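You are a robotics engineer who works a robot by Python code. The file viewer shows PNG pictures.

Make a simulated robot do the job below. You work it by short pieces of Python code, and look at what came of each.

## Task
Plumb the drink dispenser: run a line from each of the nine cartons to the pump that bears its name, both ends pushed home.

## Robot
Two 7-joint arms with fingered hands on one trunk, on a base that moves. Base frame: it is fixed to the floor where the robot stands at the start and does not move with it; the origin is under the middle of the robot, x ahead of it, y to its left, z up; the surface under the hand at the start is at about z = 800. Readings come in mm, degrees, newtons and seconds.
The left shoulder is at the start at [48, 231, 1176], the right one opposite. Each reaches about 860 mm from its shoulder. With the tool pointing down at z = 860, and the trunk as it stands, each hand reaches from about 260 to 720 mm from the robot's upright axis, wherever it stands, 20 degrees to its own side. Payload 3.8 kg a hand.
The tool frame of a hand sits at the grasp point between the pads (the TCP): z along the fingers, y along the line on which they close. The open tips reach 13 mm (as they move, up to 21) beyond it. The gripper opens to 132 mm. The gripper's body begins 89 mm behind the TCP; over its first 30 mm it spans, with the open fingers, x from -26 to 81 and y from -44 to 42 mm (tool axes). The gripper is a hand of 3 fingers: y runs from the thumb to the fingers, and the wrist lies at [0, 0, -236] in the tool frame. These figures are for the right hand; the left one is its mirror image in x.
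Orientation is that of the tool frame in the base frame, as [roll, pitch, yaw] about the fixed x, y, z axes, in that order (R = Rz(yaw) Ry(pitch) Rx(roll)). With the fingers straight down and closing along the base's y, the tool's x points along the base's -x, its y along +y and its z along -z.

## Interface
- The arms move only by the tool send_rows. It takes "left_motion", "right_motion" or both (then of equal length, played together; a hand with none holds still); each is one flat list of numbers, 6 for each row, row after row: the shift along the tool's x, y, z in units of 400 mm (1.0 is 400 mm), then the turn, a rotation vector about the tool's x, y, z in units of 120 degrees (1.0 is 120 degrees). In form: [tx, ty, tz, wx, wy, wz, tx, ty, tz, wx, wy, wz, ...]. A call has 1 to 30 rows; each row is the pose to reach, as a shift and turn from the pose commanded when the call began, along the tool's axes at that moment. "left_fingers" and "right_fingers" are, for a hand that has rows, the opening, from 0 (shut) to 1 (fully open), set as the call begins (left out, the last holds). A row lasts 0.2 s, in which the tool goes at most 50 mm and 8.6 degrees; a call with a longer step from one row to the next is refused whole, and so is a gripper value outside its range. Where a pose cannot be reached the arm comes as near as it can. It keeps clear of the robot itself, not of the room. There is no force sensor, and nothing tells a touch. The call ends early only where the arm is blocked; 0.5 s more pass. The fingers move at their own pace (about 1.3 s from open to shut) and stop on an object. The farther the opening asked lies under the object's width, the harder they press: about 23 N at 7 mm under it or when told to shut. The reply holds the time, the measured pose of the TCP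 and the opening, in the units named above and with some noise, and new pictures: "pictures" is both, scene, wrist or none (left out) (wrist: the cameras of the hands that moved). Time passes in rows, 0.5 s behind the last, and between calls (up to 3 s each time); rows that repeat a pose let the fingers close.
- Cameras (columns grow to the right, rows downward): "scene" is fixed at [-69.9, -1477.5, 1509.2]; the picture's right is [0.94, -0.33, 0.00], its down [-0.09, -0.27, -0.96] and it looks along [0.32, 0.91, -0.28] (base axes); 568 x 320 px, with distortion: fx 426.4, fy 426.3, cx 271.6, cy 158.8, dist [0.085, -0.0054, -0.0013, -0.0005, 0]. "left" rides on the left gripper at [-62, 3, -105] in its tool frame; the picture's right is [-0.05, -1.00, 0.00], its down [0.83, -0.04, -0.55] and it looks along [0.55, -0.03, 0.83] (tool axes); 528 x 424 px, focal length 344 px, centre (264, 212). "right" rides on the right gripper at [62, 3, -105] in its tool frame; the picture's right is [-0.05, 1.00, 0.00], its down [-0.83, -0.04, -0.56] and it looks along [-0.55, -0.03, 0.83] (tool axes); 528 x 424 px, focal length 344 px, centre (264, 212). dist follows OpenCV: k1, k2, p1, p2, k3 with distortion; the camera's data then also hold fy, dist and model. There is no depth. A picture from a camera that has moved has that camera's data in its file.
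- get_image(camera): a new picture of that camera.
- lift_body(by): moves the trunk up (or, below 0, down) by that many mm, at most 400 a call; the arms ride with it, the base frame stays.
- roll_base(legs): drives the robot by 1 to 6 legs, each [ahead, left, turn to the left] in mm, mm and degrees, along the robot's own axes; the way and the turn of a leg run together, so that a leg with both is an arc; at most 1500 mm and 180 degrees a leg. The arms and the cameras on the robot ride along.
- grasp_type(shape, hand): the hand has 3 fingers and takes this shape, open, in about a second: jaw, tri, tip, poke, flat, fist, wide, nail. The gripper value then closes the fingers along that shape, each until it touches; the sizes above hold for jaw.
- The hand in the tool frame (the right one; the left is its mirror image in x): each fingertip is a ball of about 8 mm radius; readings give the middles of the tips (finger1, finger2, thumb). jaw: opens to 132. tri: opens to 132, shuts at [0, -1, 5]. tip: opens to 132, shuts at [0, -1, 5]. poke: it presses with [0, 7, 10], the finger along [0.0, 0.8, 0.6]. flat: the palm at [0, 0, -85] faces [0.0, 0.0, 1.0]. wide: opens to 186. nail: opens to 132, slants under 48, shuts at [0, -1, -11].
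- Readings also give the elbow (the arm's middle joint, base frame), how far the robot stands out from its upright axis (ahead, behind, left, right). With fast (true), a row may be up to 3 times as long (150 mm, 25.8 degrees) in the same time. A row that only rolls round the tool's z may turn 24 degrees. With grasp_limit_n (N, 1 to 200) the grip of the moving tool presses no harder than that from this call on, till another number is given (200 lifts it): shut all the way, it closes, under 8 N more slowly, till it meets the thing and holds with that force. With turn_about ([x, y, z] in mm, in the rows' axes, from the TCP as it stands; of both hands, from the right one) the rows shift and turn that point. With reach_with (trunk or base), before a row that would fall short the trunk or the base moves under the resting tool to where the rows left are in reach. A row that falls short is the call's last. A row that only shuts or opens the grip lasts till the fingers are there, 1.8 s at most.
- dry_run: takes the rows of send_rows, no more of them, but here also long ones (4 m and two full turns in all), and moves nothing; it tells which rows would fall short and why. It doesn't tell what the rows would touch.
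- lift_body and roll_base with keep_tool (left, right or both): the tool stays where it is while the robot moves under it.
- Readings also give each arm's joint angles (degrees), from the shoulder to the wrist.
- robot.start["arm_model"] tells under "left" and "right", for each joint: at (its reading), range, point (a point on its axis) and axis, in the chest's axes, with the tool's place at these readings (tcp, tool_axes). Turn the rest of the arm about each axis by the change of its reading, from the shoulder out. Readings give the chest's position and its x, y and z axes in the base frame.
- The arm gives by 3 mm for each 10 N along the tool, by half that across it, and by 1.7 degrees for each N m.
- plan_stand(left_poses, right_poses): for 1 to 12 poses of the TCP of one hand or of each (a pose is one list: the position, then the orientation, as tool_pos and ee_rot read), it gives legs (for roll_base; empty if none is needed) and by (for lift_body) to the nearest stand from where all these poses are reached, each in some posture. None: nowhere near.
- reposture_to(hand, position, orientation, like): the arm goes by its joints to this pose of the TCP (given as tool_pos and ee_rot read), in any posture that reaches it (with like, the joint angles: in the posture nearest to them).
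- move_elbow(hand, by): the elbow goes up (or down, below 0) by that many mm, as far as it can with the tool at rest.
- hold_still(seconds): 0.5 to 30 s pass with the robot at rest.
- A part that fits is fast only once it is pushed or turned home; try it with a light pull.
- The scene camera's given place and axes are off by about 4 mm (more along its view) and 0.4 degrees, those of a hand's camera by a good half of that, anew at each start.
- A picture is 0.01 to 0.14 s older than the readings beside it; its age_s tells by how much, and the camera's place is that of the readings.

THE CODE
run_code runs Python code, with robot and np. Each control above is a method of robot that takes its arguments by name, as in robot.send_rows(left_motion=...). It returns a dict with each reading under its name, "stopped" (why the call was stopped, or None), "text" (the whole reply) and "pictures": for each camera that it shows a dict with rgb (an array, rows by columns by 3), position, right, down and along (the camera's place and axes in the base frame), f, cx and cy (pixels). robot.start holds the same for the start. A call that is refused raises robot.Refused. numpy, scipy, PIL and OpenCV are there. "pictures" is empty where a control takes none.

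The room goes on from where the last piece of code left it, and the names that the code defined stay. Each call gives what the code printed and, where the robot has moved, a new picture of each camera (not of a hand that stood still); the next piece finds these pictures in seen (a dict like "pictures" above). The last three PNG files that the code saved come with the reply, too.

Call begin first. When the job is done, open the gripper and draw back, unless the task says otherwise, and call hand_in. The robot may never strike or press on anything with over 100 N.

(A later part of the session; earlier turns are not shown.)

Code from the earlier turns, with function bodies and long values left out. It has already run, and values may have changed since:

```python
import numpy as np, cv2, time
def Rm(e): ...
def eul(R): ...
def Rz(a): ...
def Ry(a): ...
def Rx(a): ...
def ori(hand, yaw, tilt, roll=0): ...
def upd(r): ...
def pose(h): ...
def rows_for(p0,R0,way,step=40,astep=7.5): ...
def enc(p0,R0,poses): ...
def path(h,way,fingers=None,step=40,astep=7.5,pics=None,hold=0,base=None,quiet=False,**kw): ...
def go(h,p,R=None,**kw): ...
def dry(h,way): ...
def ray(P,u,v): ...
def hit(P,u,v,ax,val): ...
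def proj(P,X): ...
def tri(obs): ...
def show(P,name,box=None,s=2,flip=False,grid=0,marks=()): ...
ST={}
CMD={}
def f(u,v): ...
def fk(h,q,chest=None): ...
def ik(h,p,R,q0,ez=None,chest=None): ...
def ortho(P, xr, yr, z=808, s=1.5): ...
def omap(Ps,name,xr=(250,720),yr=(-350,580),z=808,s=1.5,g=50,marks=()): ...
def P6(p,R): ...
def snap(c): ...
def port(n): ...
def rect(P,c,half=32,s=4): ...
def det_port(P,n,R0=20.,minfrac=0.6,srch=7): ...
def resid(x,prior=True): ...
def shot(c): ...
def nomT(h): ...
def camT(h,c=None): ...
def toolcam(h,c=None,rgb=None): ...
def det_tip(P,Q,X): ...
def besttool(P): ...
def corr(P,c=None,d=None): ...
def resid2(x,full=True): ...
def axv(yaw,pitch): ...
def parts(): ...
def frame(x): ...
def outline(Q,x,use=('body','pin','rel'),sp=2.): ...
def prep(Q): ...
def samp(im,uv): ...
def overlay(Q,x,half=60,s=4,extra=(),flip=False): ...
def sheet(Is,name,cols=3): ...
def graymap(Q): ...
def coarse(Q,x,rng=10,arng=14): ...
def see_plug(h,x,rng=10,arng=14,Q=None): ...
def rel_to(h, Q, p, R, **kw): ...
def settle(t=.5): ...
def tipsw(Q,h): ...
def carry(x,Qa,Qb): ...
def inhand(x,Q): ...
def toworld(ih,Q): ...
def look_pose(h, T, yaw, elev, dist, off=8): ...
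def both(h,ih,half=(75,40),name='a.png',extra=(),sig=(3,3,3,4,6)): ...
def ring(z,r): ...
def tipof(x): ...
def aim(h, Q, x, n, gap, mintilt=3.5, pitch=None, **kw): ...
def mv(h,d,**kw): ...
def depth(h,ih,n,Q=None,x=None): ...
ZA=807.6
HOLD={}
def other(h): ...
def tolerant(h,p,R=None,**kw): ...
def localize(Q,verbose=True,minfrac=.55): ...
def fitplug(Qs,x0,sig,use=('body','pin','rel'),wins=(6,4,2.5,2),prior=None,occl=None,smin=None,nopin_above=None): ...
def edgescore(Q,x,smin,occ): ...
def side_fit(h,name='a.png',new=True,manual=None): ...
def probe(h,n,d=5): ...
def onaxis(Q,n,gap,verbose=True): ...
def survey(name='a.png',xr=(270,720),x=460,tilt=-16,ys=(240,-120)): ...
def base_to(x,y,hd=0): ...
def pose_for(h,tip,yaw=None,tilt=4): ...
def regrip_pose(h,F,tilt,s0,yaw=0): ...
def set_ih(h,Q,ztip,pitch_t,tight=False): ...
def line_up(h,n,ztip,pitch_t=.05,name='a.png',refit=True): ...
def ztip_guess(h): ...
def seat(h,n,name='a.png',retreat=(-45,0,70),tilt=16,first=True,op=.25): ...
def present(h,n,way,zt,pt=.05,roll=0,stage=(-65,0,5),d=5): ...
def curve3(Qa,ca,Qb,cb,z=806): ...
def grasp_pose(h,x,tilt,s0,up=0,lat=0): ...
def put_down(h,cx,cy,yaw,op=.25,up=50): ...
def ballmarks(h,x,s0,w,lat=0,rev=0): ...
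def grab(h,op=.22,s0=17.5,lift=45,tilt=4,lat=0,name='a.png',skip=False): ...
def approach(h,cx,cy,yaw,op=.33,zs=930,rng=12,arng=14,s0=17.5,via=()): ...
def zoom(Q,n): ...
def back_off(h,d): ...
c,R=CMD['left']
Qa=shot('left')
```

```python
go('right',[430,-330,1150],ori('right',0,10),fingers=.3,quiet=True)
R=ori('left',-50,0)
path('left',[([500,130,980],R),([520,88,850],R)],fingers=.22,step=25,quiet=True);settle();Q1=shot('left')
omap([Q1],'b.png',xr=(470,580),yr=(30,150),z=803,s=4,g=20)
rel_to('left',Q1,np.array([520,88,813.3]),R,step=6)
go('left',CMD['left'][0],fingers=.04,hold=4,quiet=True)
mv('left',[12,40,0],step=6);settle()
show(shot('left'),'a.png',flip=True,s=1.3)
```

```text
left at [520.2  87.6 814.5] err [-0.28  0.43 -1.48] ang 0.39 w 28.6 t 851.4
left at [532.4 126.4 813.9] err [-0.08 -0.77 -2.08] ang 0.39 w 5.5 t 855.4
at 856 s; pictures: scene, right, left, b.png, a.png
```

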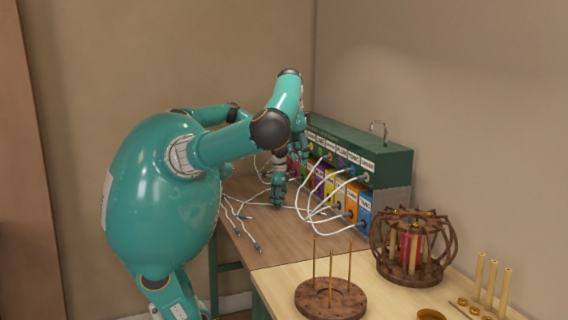

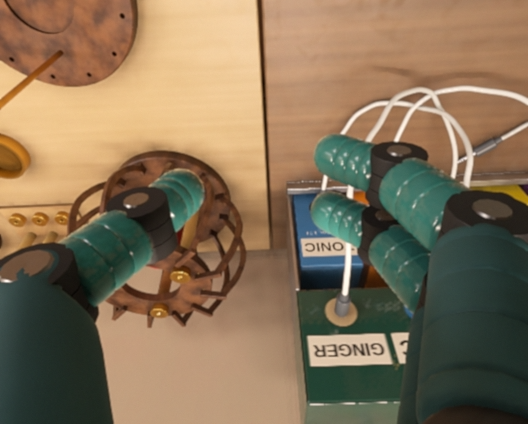

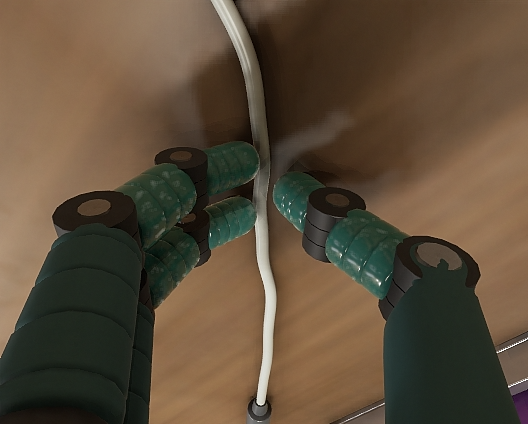

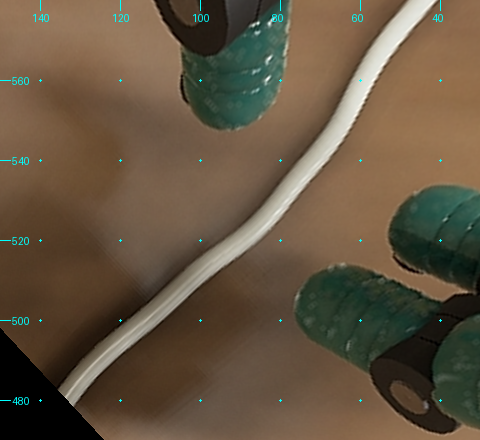

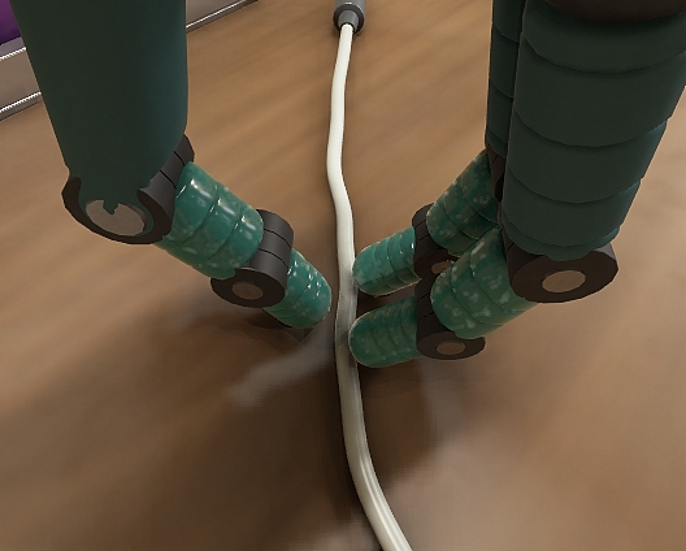

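```python
path('left',[([545,185,815.5],ori('left',-58,0)),([550,235,815.5],ori('left',-62,0))],step=6);settle()
I1=show(shot('left'),None,flip=True,s=1)
go('left',CMD['left'][0],fingers=.15,hold=2,quiet=True)
mv('left',[0,-5,45],step=12,quiet=True)
go('left',[520,160,980],ori('left',-10,0),quiet=True);upd(robot.grasp_type(shape='wide',hand='left'))
go('left',[470,180,1080],ori('left',0,-15));settle();Qa=shot('left');upd(robot.grasp_type(shape='jaw',hand='left'))
omap([Qa],'a.png',xr=(290,710),yr=(-60,500),z=807,s=2,g=50)
```

```text
left at [549.3 234.2 815. ] err [-0.7 -0.8 -0.5] ang 0.28 w 5.7 t 860.1
left at [ 471.4  179.3 1077.6] err [ 1.4 -0.7 -2.4] ang 0.23 w 185.1 t 867.7
at 869 s; pictures: scene, left, a.png
```

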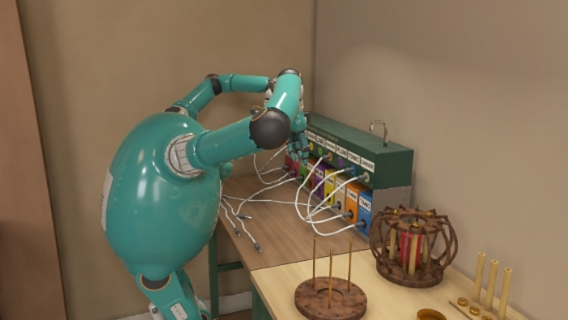

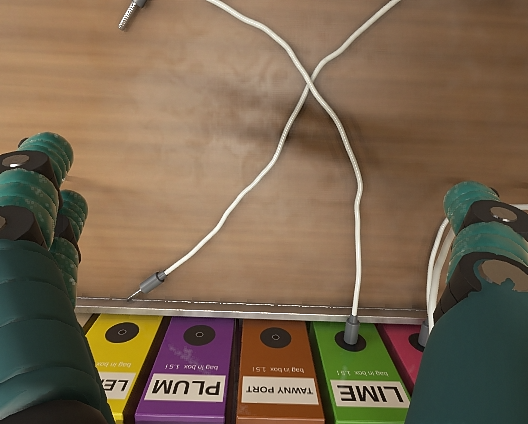

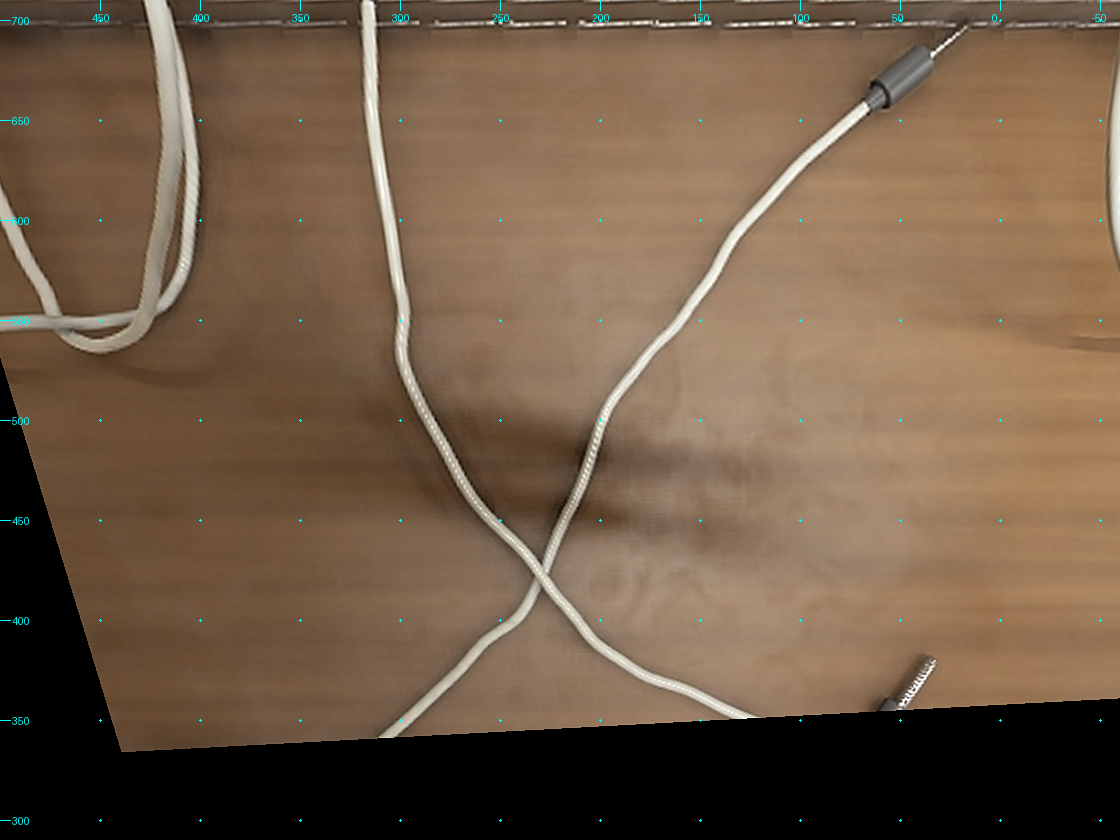

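```python
R=ori('left',-47,0)
path('left',[([590,140,980],R),([625,105,865],R)],fingers=.2,step=25,quiet=True);settle();Q1=shot('left')
Q1,x,inf=see_plug('left',np.r_[683,38,ZA,-45,0],12,14,Q=Q1)
c=x[:3]-57*axv(x[3],0)
omap([Q1],'a.png',xr=(600,710),yr=(10,140),z=806,s=5,g=10,marks=[c]);print(c)
```

```text
plug [682.49  38.48 807.53 -50.68  -0.01] sc 1.15 med 0.17 inl 54/57
[646.37  82.57 807.53]
at 873 s; pictures: scene, left, a.png
```

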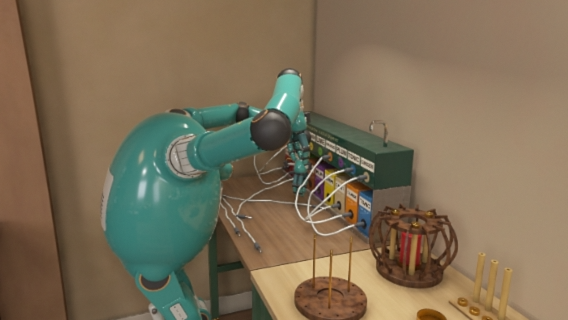

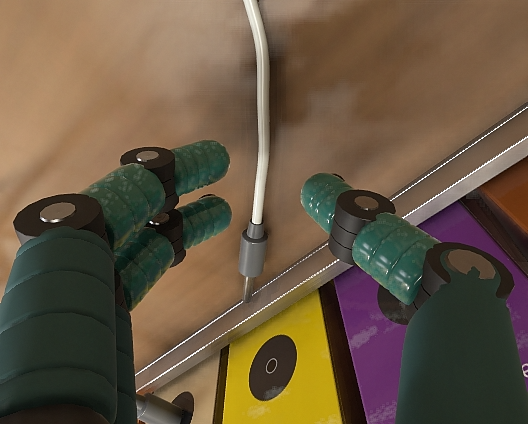

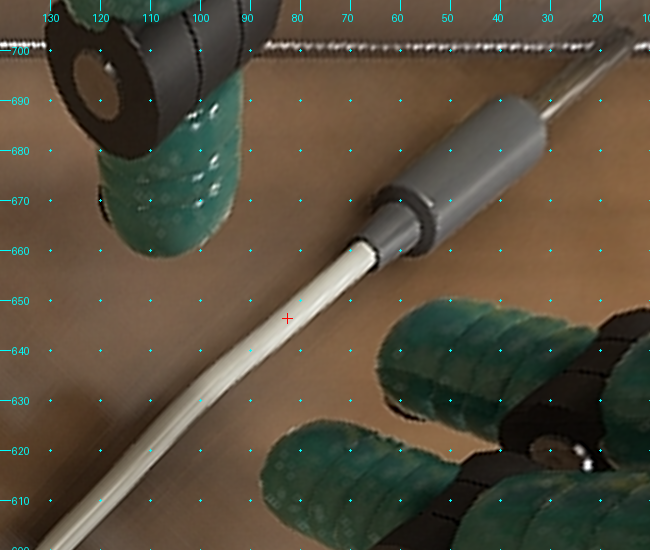

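```python
R=ori('left',-49,0)
rel_to('left',Q1,np.array([646.5,82,835.]),R,step=12,fingers=.15,hold=1);mv('left',[0,0,-22.3],step=5)
go('left',CMD['left'][0],fingers=0,hold=8,grasp_limit_n=8);Q2=shot('left');print(ST['left_fingertips'])
mv('left',[-12,12,22],step=5);settle();Q3_=shot('left');print(ST['left_fingertips'])
sheet([show(q,None,box=(140,60,400,360),s=1.6,flip=True) for q in (Q2,Q3_)],'a.png')
```

```text
left at [645.9  81.5 833.8] err [ 0.16 -0.13 -2.86] ang 0.39 w 20.3 t 873.8
left at [647.5  81.7 814.6] err [1.76 0.07 0.24] ang 0.13 w 20.4 t 875.3
left at [644.9  81.2 814.9] err [-0.84 -0.43  0.54] ang 0.08 w 0.0 t 877.4
[[-12.4, 6.3, 6.0], [11.6, 5.8, 6.7], [-0.3, -11.8, 4.6]]
left at [632.9  94.  836.1] err [-0.84  0.37 -0.26] ang 0.13 w 0.0 t 878.9
[[-12.4, 6.3, 6.0], [11.6, 5.8, 6.7], [-0.9, -11.0, 4.9]]
at 879 s; pictures: scene, left, a.png
```

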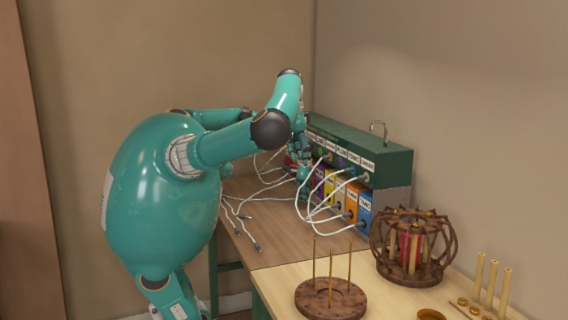

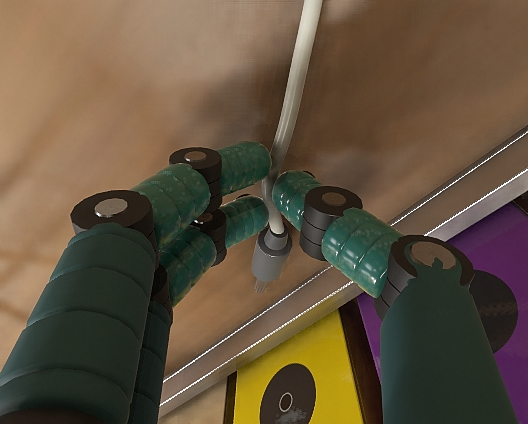

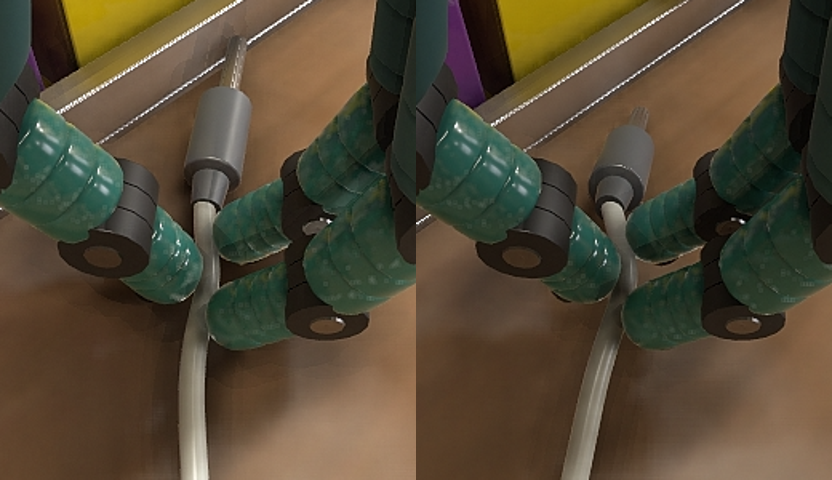

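```python
go('right',[430,-450,1200],ori('right',-10,15),quiet=True) if False else None
way=[([605,115,900],ori('left',-50,0)),([555,95,1000],ori('left',-52,0)),([480,20,1010],ori('left',-62,0)),([450,-65,930],ori('left',-72,0)),([440,-105,880],ori('left',-76,0))]
print(dry('left',way))
path('left',way,step=25);settle();Q3_=shot('left');print(ST['left_fingertips'])
show(Q3_,'a.png',flip=True,s=1.3)
```

```text
every row is in reach
left fingertips at the last pose, as now bent (base frame): [[431.0, -95.0, 872.0], [437.0, -119.0, 871.0], [450.0, -103.0, 873.0]]
left at [ 439.2 -106.3  878.4] err [-0.8 -1.3 -1.6] ang 0.14 w 0.0 t 884.2
[[-12.0, 6.4, 6.1], [12.0, 5.4, 7.0], [-0.9, -11.0, 4.9]]
at 886 s; pictures: scene, left, a.png
```

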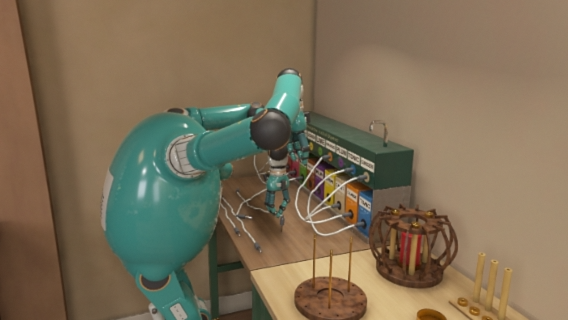

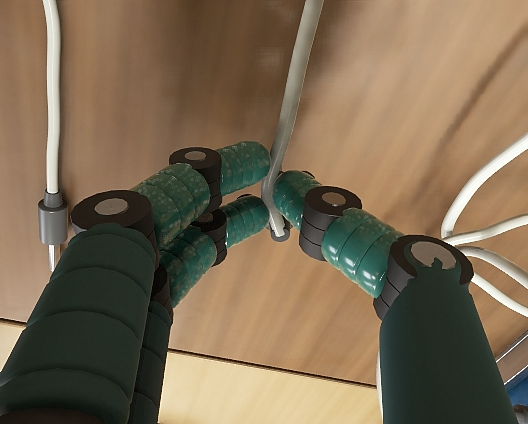

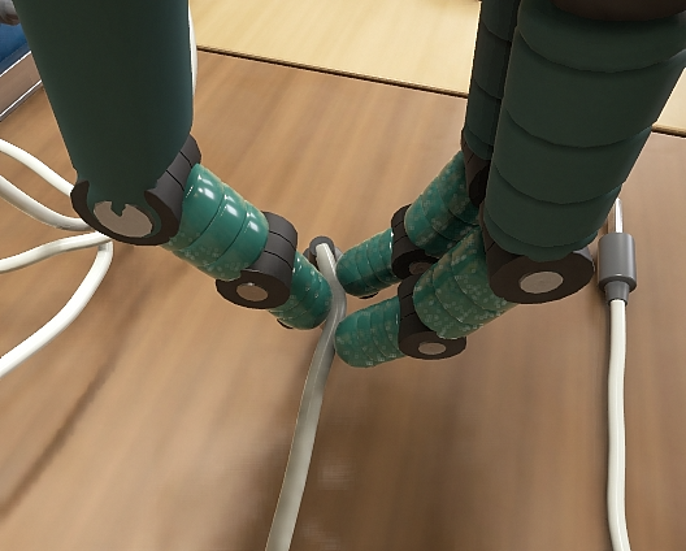

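```python
R=CMD['left'][1]
path('left',[([444,-140,888],R),([443,-136,872],R),([438,-112,860],R),([434,-92,840],R),([432,-84,819],R)],step=7);settle()
I1=show(shot('left'),None,flip=True,s=1)
go('left',CMD['left'][0],fingers=.25,hold=3,quiet=True,grasp_limit_n=200)
mv('left',[0,0,60],step=15,quiet=True);settle()
sheet([I1,show(shot('left'),None,flip=True,s=1)],'b.png')
go('left',[440,60,1050],ori('left',-40,0),quiet=True)
SA,SB=survey(ys=(230,-130),x=440,tilt=-24)
```

```text
left at [430.6 -85.1 817.7] err [-1.4 -1.1 -1.3] ang 0.17 w 0.0 t 894.6
elbow [300.4, 411.3, 1295.5]
at 908 s; pictures: scene, right, left, b.png, a.png
```

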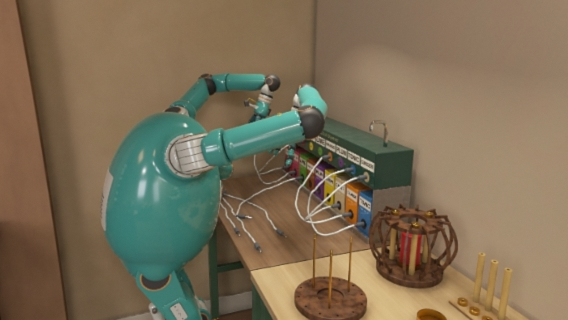

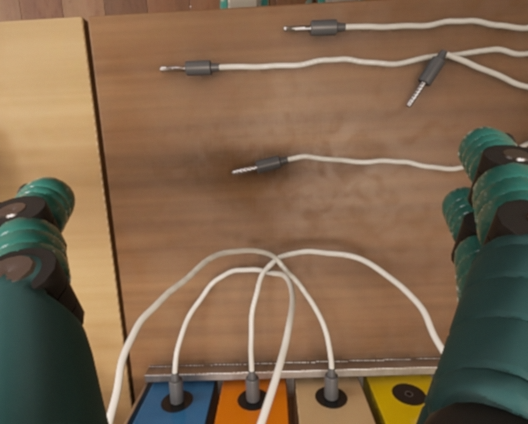

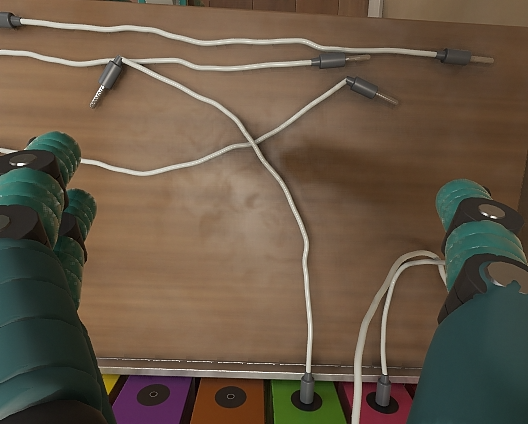

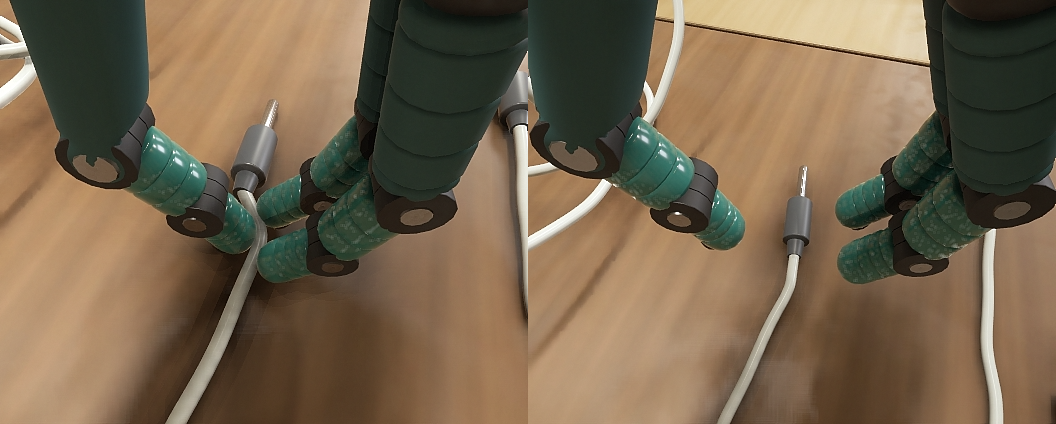

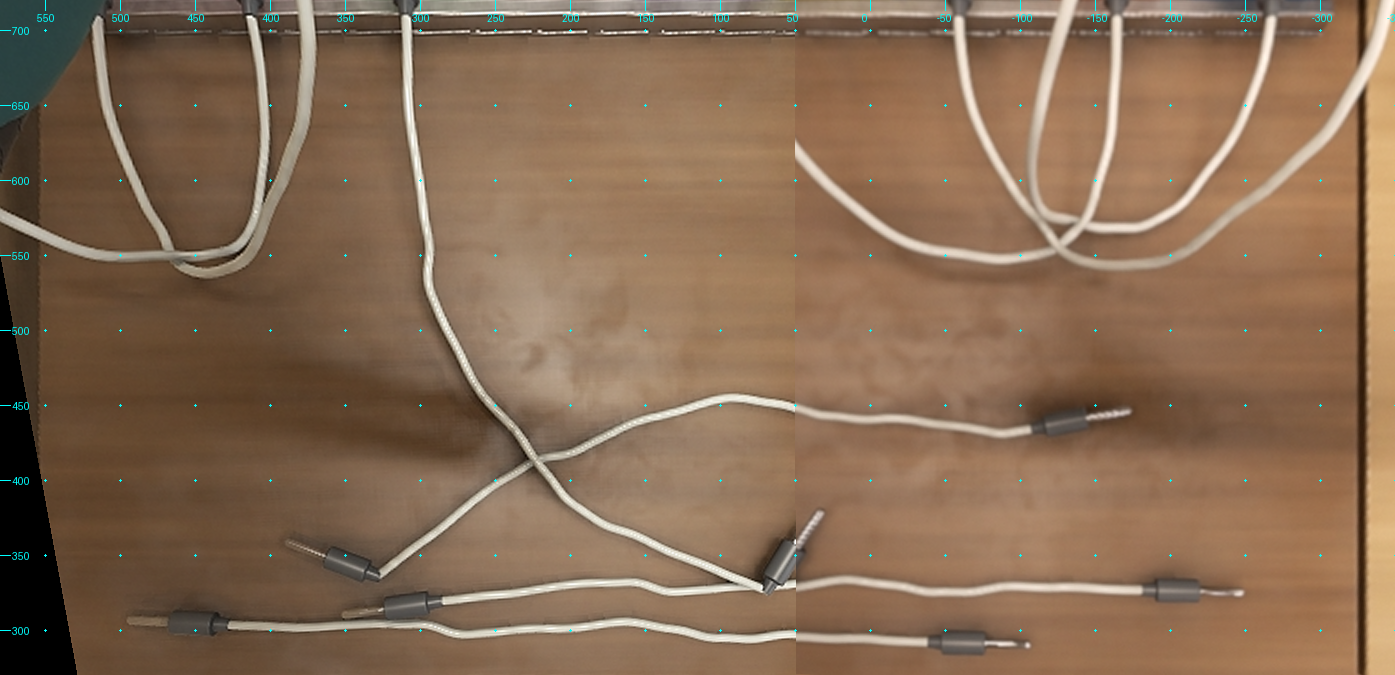

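```python
go('right',[430,-450,1200],ori('right',-10,15),fingers=.3,quiet=True)
approach('left',439,-131,-80,zs=960,via=[([450,50,1080],ori('left',-50,4)),([435,-90,1000],ori('left',-75,4))])
grab('left',s0=17)
```

```text
plug [ 443.98 -142.61  807.54  -78.77    0.03] sc 1.15 med 0.26 inl 75/86
 elbow [448.6, 171.2, 1183.7]
 close [ 444.53 -142.55  807.59  -78.69    0.04] med 0.34 inl 75/91
left at [ 441.2 -124.8  813.7] err [0.54 0.2  0.13] ang 0.44 w 29.2 t 917.7
left at [ 438.8 -126.3  815.3] err [-1.86 -1.3   1.73] ang 0.52 w 15.0 t 919.2
 closed [17.09 -1.09  8.84] [ 1.   -0.    0.07] tips [[-12.1, 14.0, 5.4], [12.7, 14.0, 5.0], [0.2, -15.9, 5.0]]
 lifted [17.74 -0.8   9.06] [ 1.   -0.03  0.06] med 0.34 inl 81 w 13.1
 tip z table 10.8 lifted 10.8
at 921 s; pictures: scene, right, left, a.png
```

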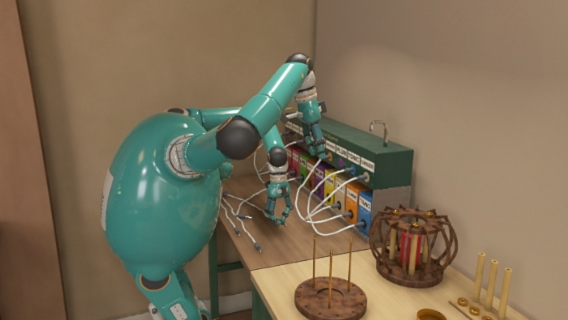

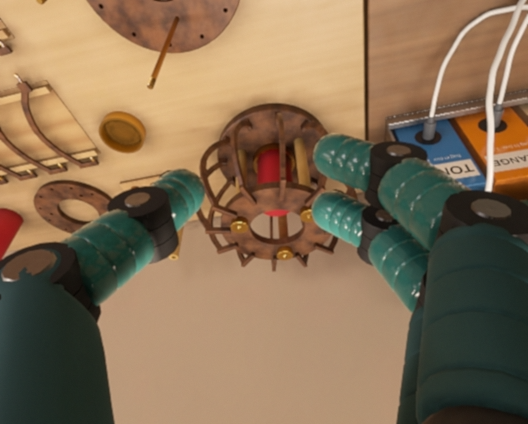

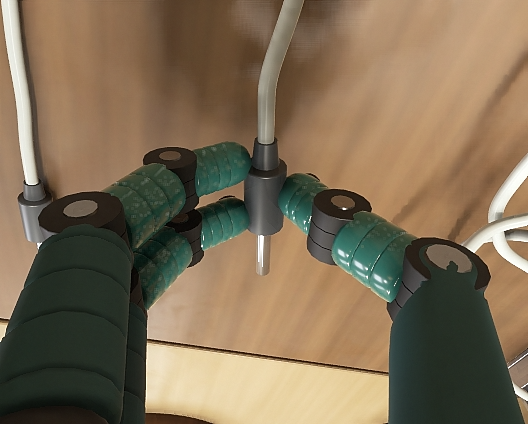

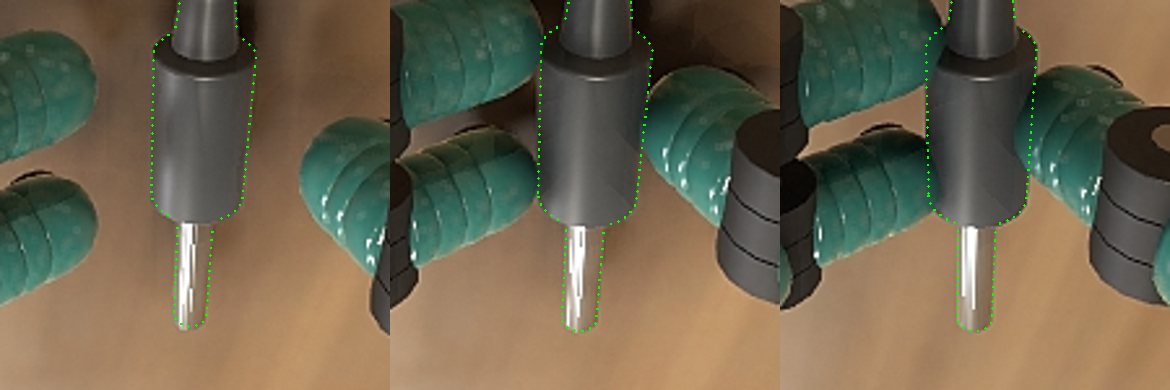

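```python
def present(h,n,way,zt,pt=.05,roll=0,stage=(-65,0,5)):
    HOLD[h]['roll']=roll
    way=list(way)+[pose_for(h,port(n)+np.array(stage))]
    t=dry(h,way+[pose_for(h,port(n)+[22,0,0]),regrip_pose(h,port(n)+[9,0,0],16,22.5)]).split('\n')[0];print(t)
    assert t.startswith('every row')
    path(h,way,step=25);settle()
    if h=='left': print(' elbow',ST['left_elbow'])
    assert ST[h+'_width']>8,'plug lost'
    Q=localize(shot(h));x=set_ih(h,Q,zt,pt);I0=overlay(Q,x,70,3.2,(),True)
    Is=line_up(h,n,zt,pt,name=None);print(' w',ST[h+'_width'],ST[h+'_fingertips'])
    sheet([I0]+Is,'a.png',4)
present('left','c3',[([450,-65,930],ori('left',-72,4)),([480,20,1000],ori('left',-58,4)),([550,100,985],ori('left',-35,4,-8)),([585,95,905],ori('left',-12,4,-22))],11.0,.06,roll=-23,stage=(-52,24,10))
```

```text
every row is in reach
left at [616.4  50.9 869.3] err [ 0.27 -0.97 -0.68] ang 0.25 w 13.1 t 926.1
 elbow [395.6, 341.5, 1180.5]
 loc left ['c3'] [-0.18 -0.62  0.05] res 0.1
 mono tip [46.63 -3.15 10.46] [ 1.   -0.06  0.05] -> tip [47.15 -3.18 11.  ] med 0.25
 mono tip [46.96 -2.69 11.4 ] [ 1.   -0.05  0.07] -> tip [46.58 -2.67 11.  ] med 0.20
 tip-port [-7.93  0.87 -1.07] [0.1  0.56]
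 loc left ['c3'] [-0.09 -0.12 -0.06] res 0.0
 tip-port [-3.05 -0.54 -0.13] [0.05 0.6 ]
 w 13.4 [[-12.6, 13.4, 4.6], [11.5, 12.1, 3.6], [0.8, -13.4, 3.2]]
at 931 s; pictures: scene, left, a.png
```

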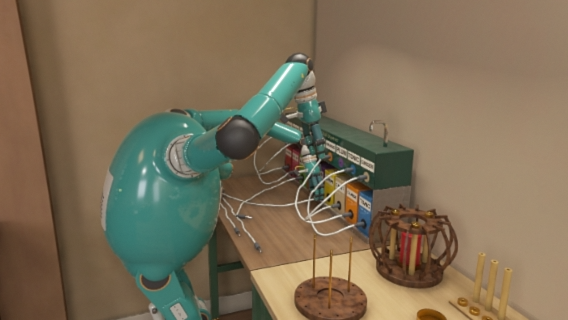

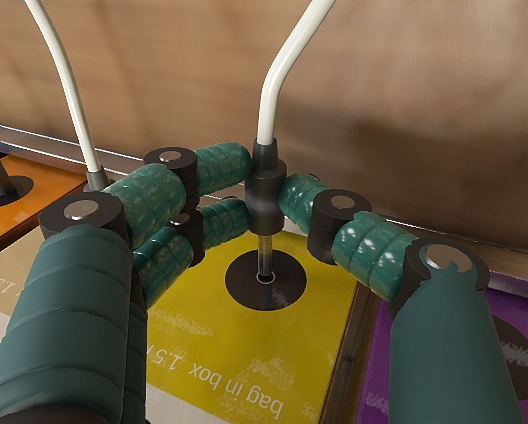

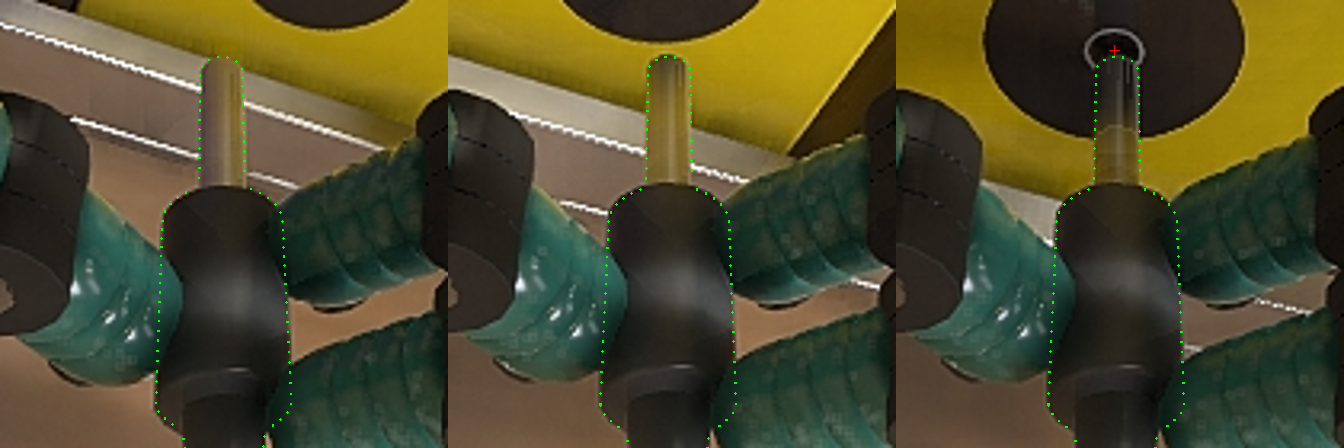

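```python
I=probe('left','c3',4.5);sheet([I,zoom(HOLD['left']['Q2'],'c3')],'a.png')
```

```text
left at [672.2  28.8 861.1] err [-0.04  0.03 -1.02] ang 0.35 w 13.5 t 932.7
 loc left ['c3'] [0.37 0.76 0.12] res 0.1
 commanded 7.5 advanced 10.0 tip-port [4.55 0.52 0.25] w 13.5
at 933 s; pictures: scene, left, a.png
```

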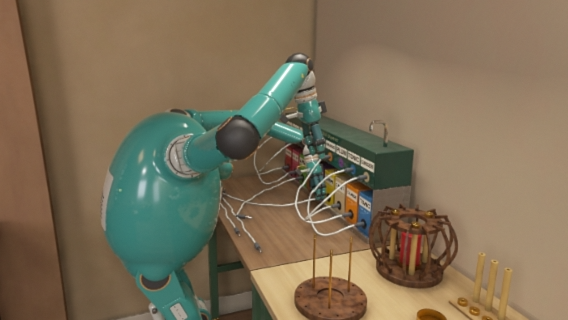

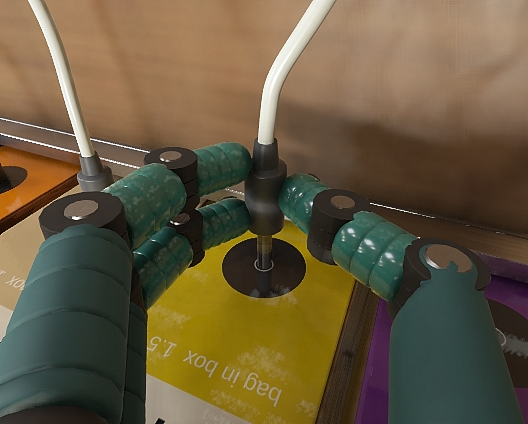

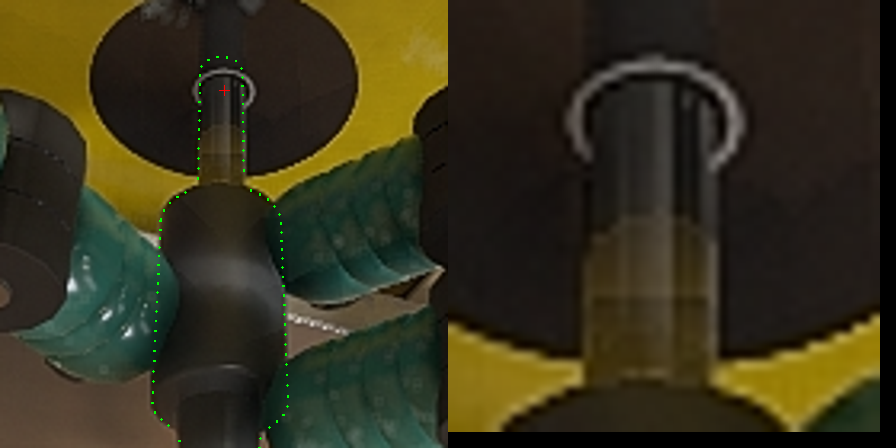

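```python
mv('left',[0,-.3,0],quiet=True)
g=seat('left','c3',retreat=None,name='b.png')
if g<1.2:
    back_off('left',(-35,60,60));HOLD['left']['roll']=0
    path('left',[([600,140,1000],ori('left',0,10,-10)),([520,160,1110],ori('left',0,0))],quiet=True)
    SA,SB=survey(ys=(230,-110),x=440,tilt=-24)
```

```text
depth [17.68 -0.99 -1.45]
 gap 12.31 dy 0.25 yaw 0.2 med 0.29 inl 77/101 tool [-27.63   2.72   7.32]
 gap 12.54 dy 0.14 yaw -0.2 med 0.35 inl 64/85 tool [-36.91   0.77   4.59]
 tips [[-11.8, 9.5, 4.9], [11.1, 13.6, 5.2], [0.0, -12.9, 4.3]]
   gap 3.12 lag 5.5
   gap 0.03 lag 5.0
   gap 0.07 lag 6.5
 gap 0.03 dy -0.29 yaw 0.3 med 0.29 inl 77/86 tool [-23.23   1.58   3.86]
c3 final gap 0.03
elbow [296.7, 410.2, 1306.1]
at 963 s; pictures: scene, right, left, b.png, a.png
```

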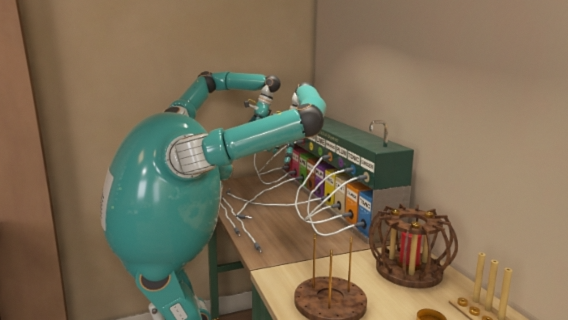

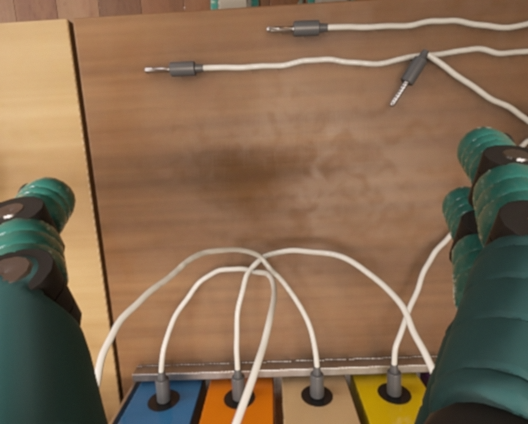

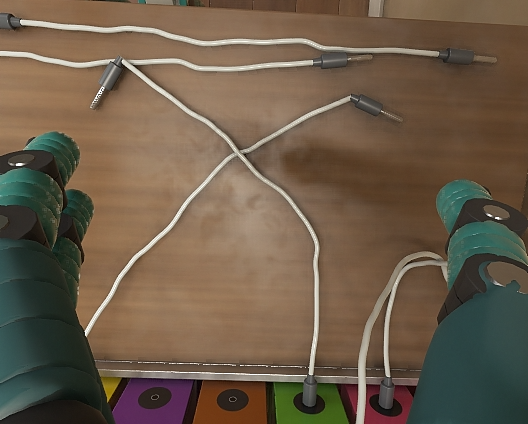

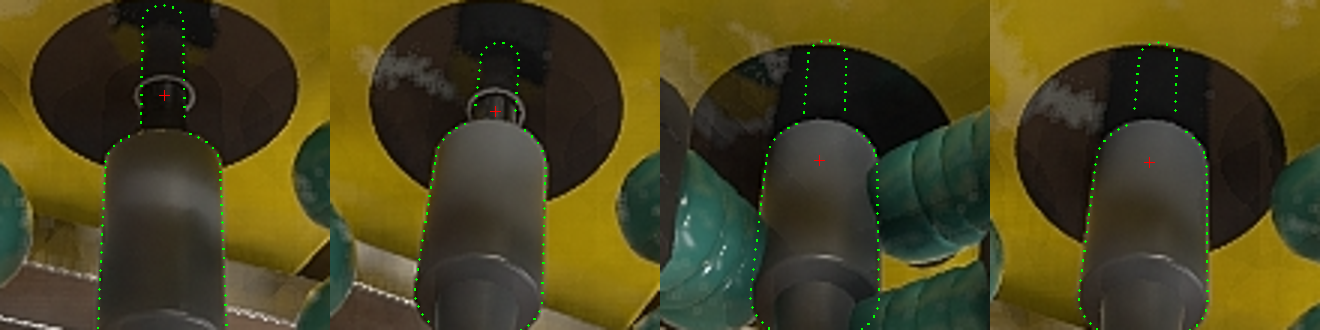

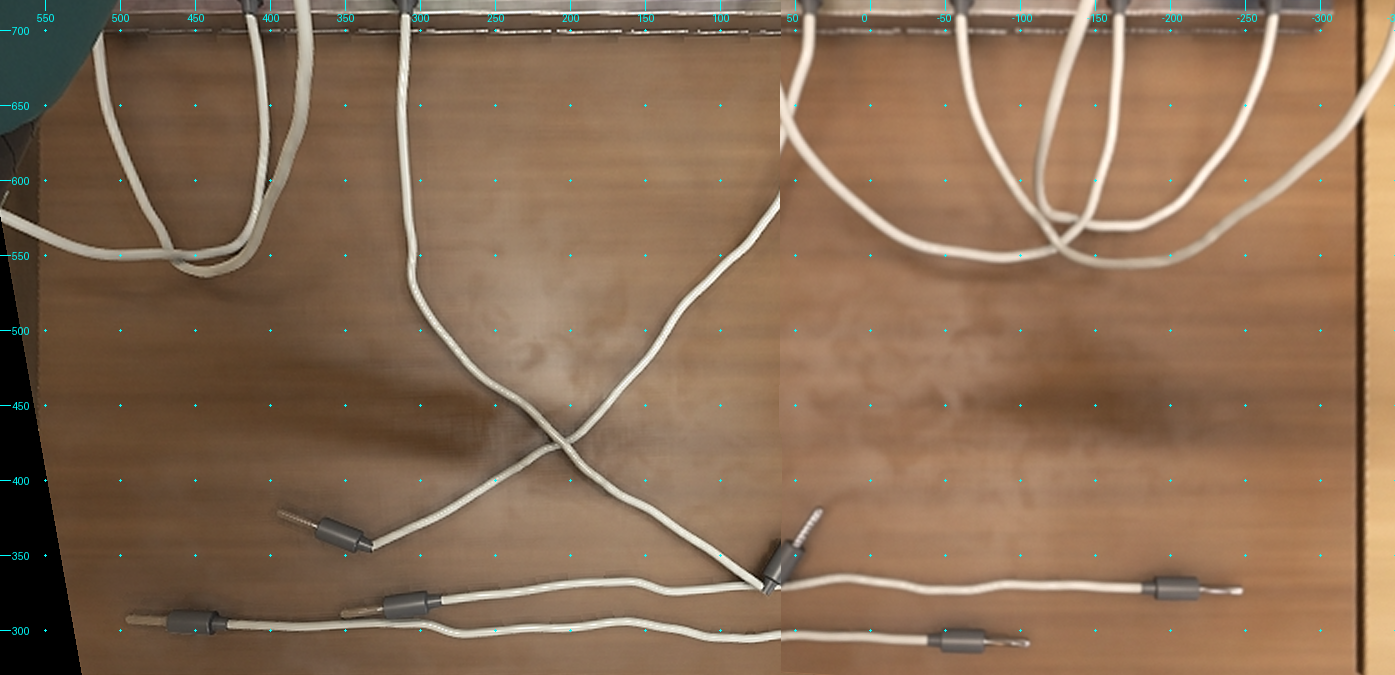

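```python
go('right',[450,-280,1130],ori('right',0,5),quiet=True)
print(dry('left',[([400,330,1050],ori('left',60,4)),([305,448,950],ori('left',90,4)),([305,448,813],ori('left',90,4))]))
go('left',[400,330,1050],ori('left',60,4),fingers=.33);print(ST['left_elbow'],ST['stands out'])
go('left',[340,400,980],ori('left',85,4));print(ST['left_elbow'],ST['stands out'])
```

```text
every row is in reach
left fingertips at the last pose, as now bent (base frame): [[380.0, 436.0, 806.0], [380.0, 460.0, 808.0], [230.0, 448.0, 808.0]]
left at [ 400.3  330.3 1047.9] err [ 0.3  0.3 -2.1] ang 0.43 w 40.2 t 966.4
[137.9, 474.9, 1271.2] [401.0, 280.0, 621.0, 540.0]
left at [339.7 395.5 976.6] err [-0.3 -4.5 -3.4] ang 0.27 w 42.7 t 967.7
[56.4, 473.1, 1254.9] [402.0, 280.0, 614.0, 539.0]
at 968 s; pictures: scene, right, left
```

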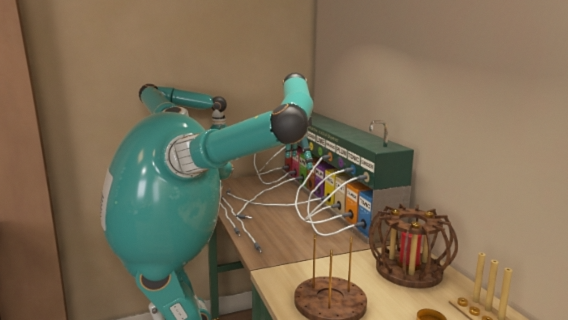

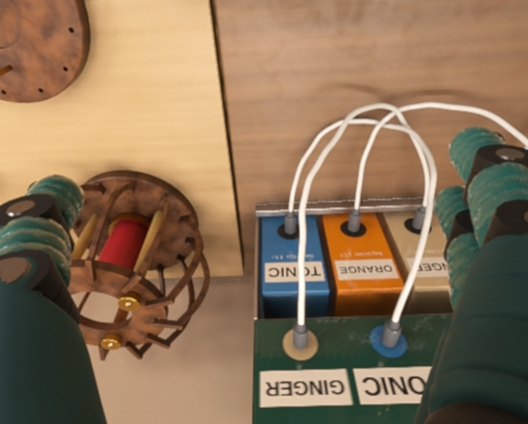

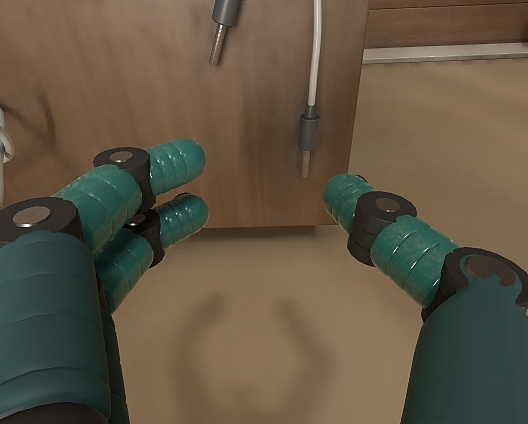

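```python
settle();print(pose('left')[0]-CMD['left'][0])
approach('left',305,452,90,zs=920);print(ST['stands out'])
grab('left',s0=17)
```

```text
[-0.3 -4.2 -3.4]
 plug [304.53 464.95 807.45  87.56   0.02] sc 1.09 med 0.19 inl 80/82
 elbow [59.8, 474.9, 1255.8]
[401.0, 280.0, 605.0, 540.0]
 close [304.86 463.95 807.53  86.79   0.  ] med 0.40 inl 74/95
left at [305.3 446.2 813.6] err [ 0.69 -0.69 -0.09] ang 0.35 w 29.3 t 972.9
left at [304.8 447.1 816.2] err [0.19 0.21 2.51] ang 0.54 w 11.5 t 974.4
 closed [18.08 -1.12  9.05] [ 1.   -0.07  0.07] tips [[-11.8, 14.8, 4.9], [12.1, 12.6, 4.7], [0.0, -13.4, 3.0]]
 lifted [17.27 -1.48  8.74] [ 0.99 -0.09  0.06] med 0.25 inl 95 w 10.9
 tip z table 10.9 lifted 10.3
at 977 s; pictures: scene, left, a.png
```

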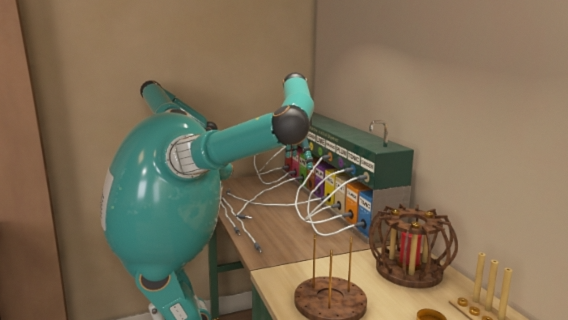

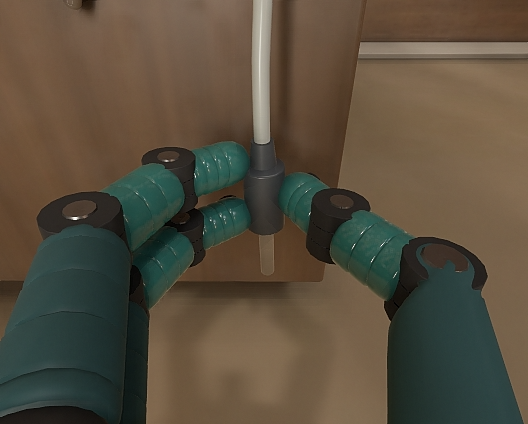

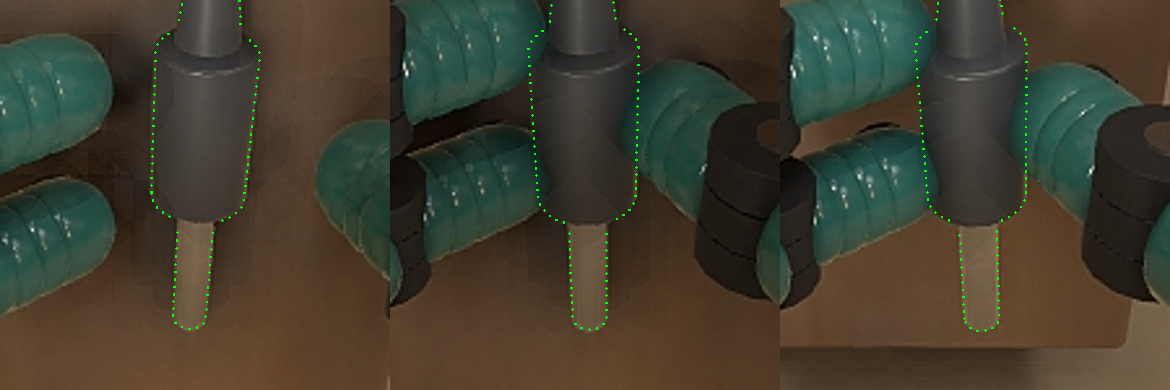

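```python
for p,R in [([315,410,950],ori('left',84,4)),([390,330,1060],ori('left',60,4)),([510,335,1090],ori('left',20,4))]:
    go('left',p,R,step=25,quiet=True);print(ST['left_elbow'],ST['left_width'])
    assert ST['left_elbow'][1]<495
present('left','p7',[],10.8,.06,roll=8,stage=(-60,-5,12))
```

```text
[36.3, 463.3, 1271.2] 10.9
[129.2, 474.5, 1274.9] 11.2
[225.8, 455.7, 1283.0] 0.1
every row is in reach
left at [ 611.   387.  1048.5] err [ 2.07 -1.08 -2.1 ] ang 0.28 w 0.1 t 983.8
 elbow [301.0, 422.1, 1267.6]
Traceback (most recent call last):
  File "code107", line 5, in <module>
    present('left','p7',[],10.8,.06,roll=8,stage=(-60,-5,12))
    ~~~~~~~^^^^^^^^^^^^^^^^^^^^^^^^^^^^^^^^^^^^^^^^^^^^^^^^^^
  File "code102", line 9, in present
    assert ST[h+'_width']>8,'plug lost'
           ^^^^^^^^^^^^^^^^
AssertionError: plug lost
at 984 s; pictures: scene, left
```

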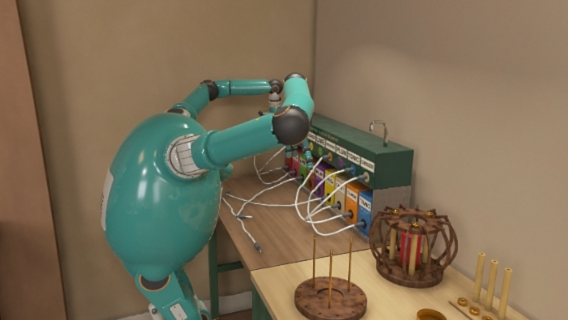

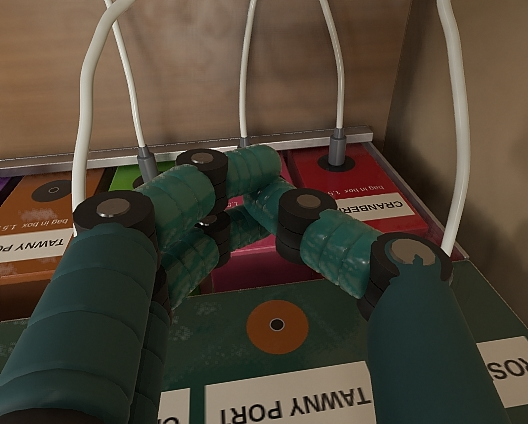

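```python
HOLD['left']['roll']=0
go('left',[530,330,1120],ori('left',0,0),quiet=True)
SA,SB=survey(ys=(230,-110),x=440,tilt=-26,xr=(240,720))
show(seen['scene'] if False else snap('scene'),'b.png',box=(150,140,400,320),s=4)
```

```text
elbow [304.3, 410.7, 1293.3]
at 993 s; pictures: scene, right, left, a.png, b.png
```

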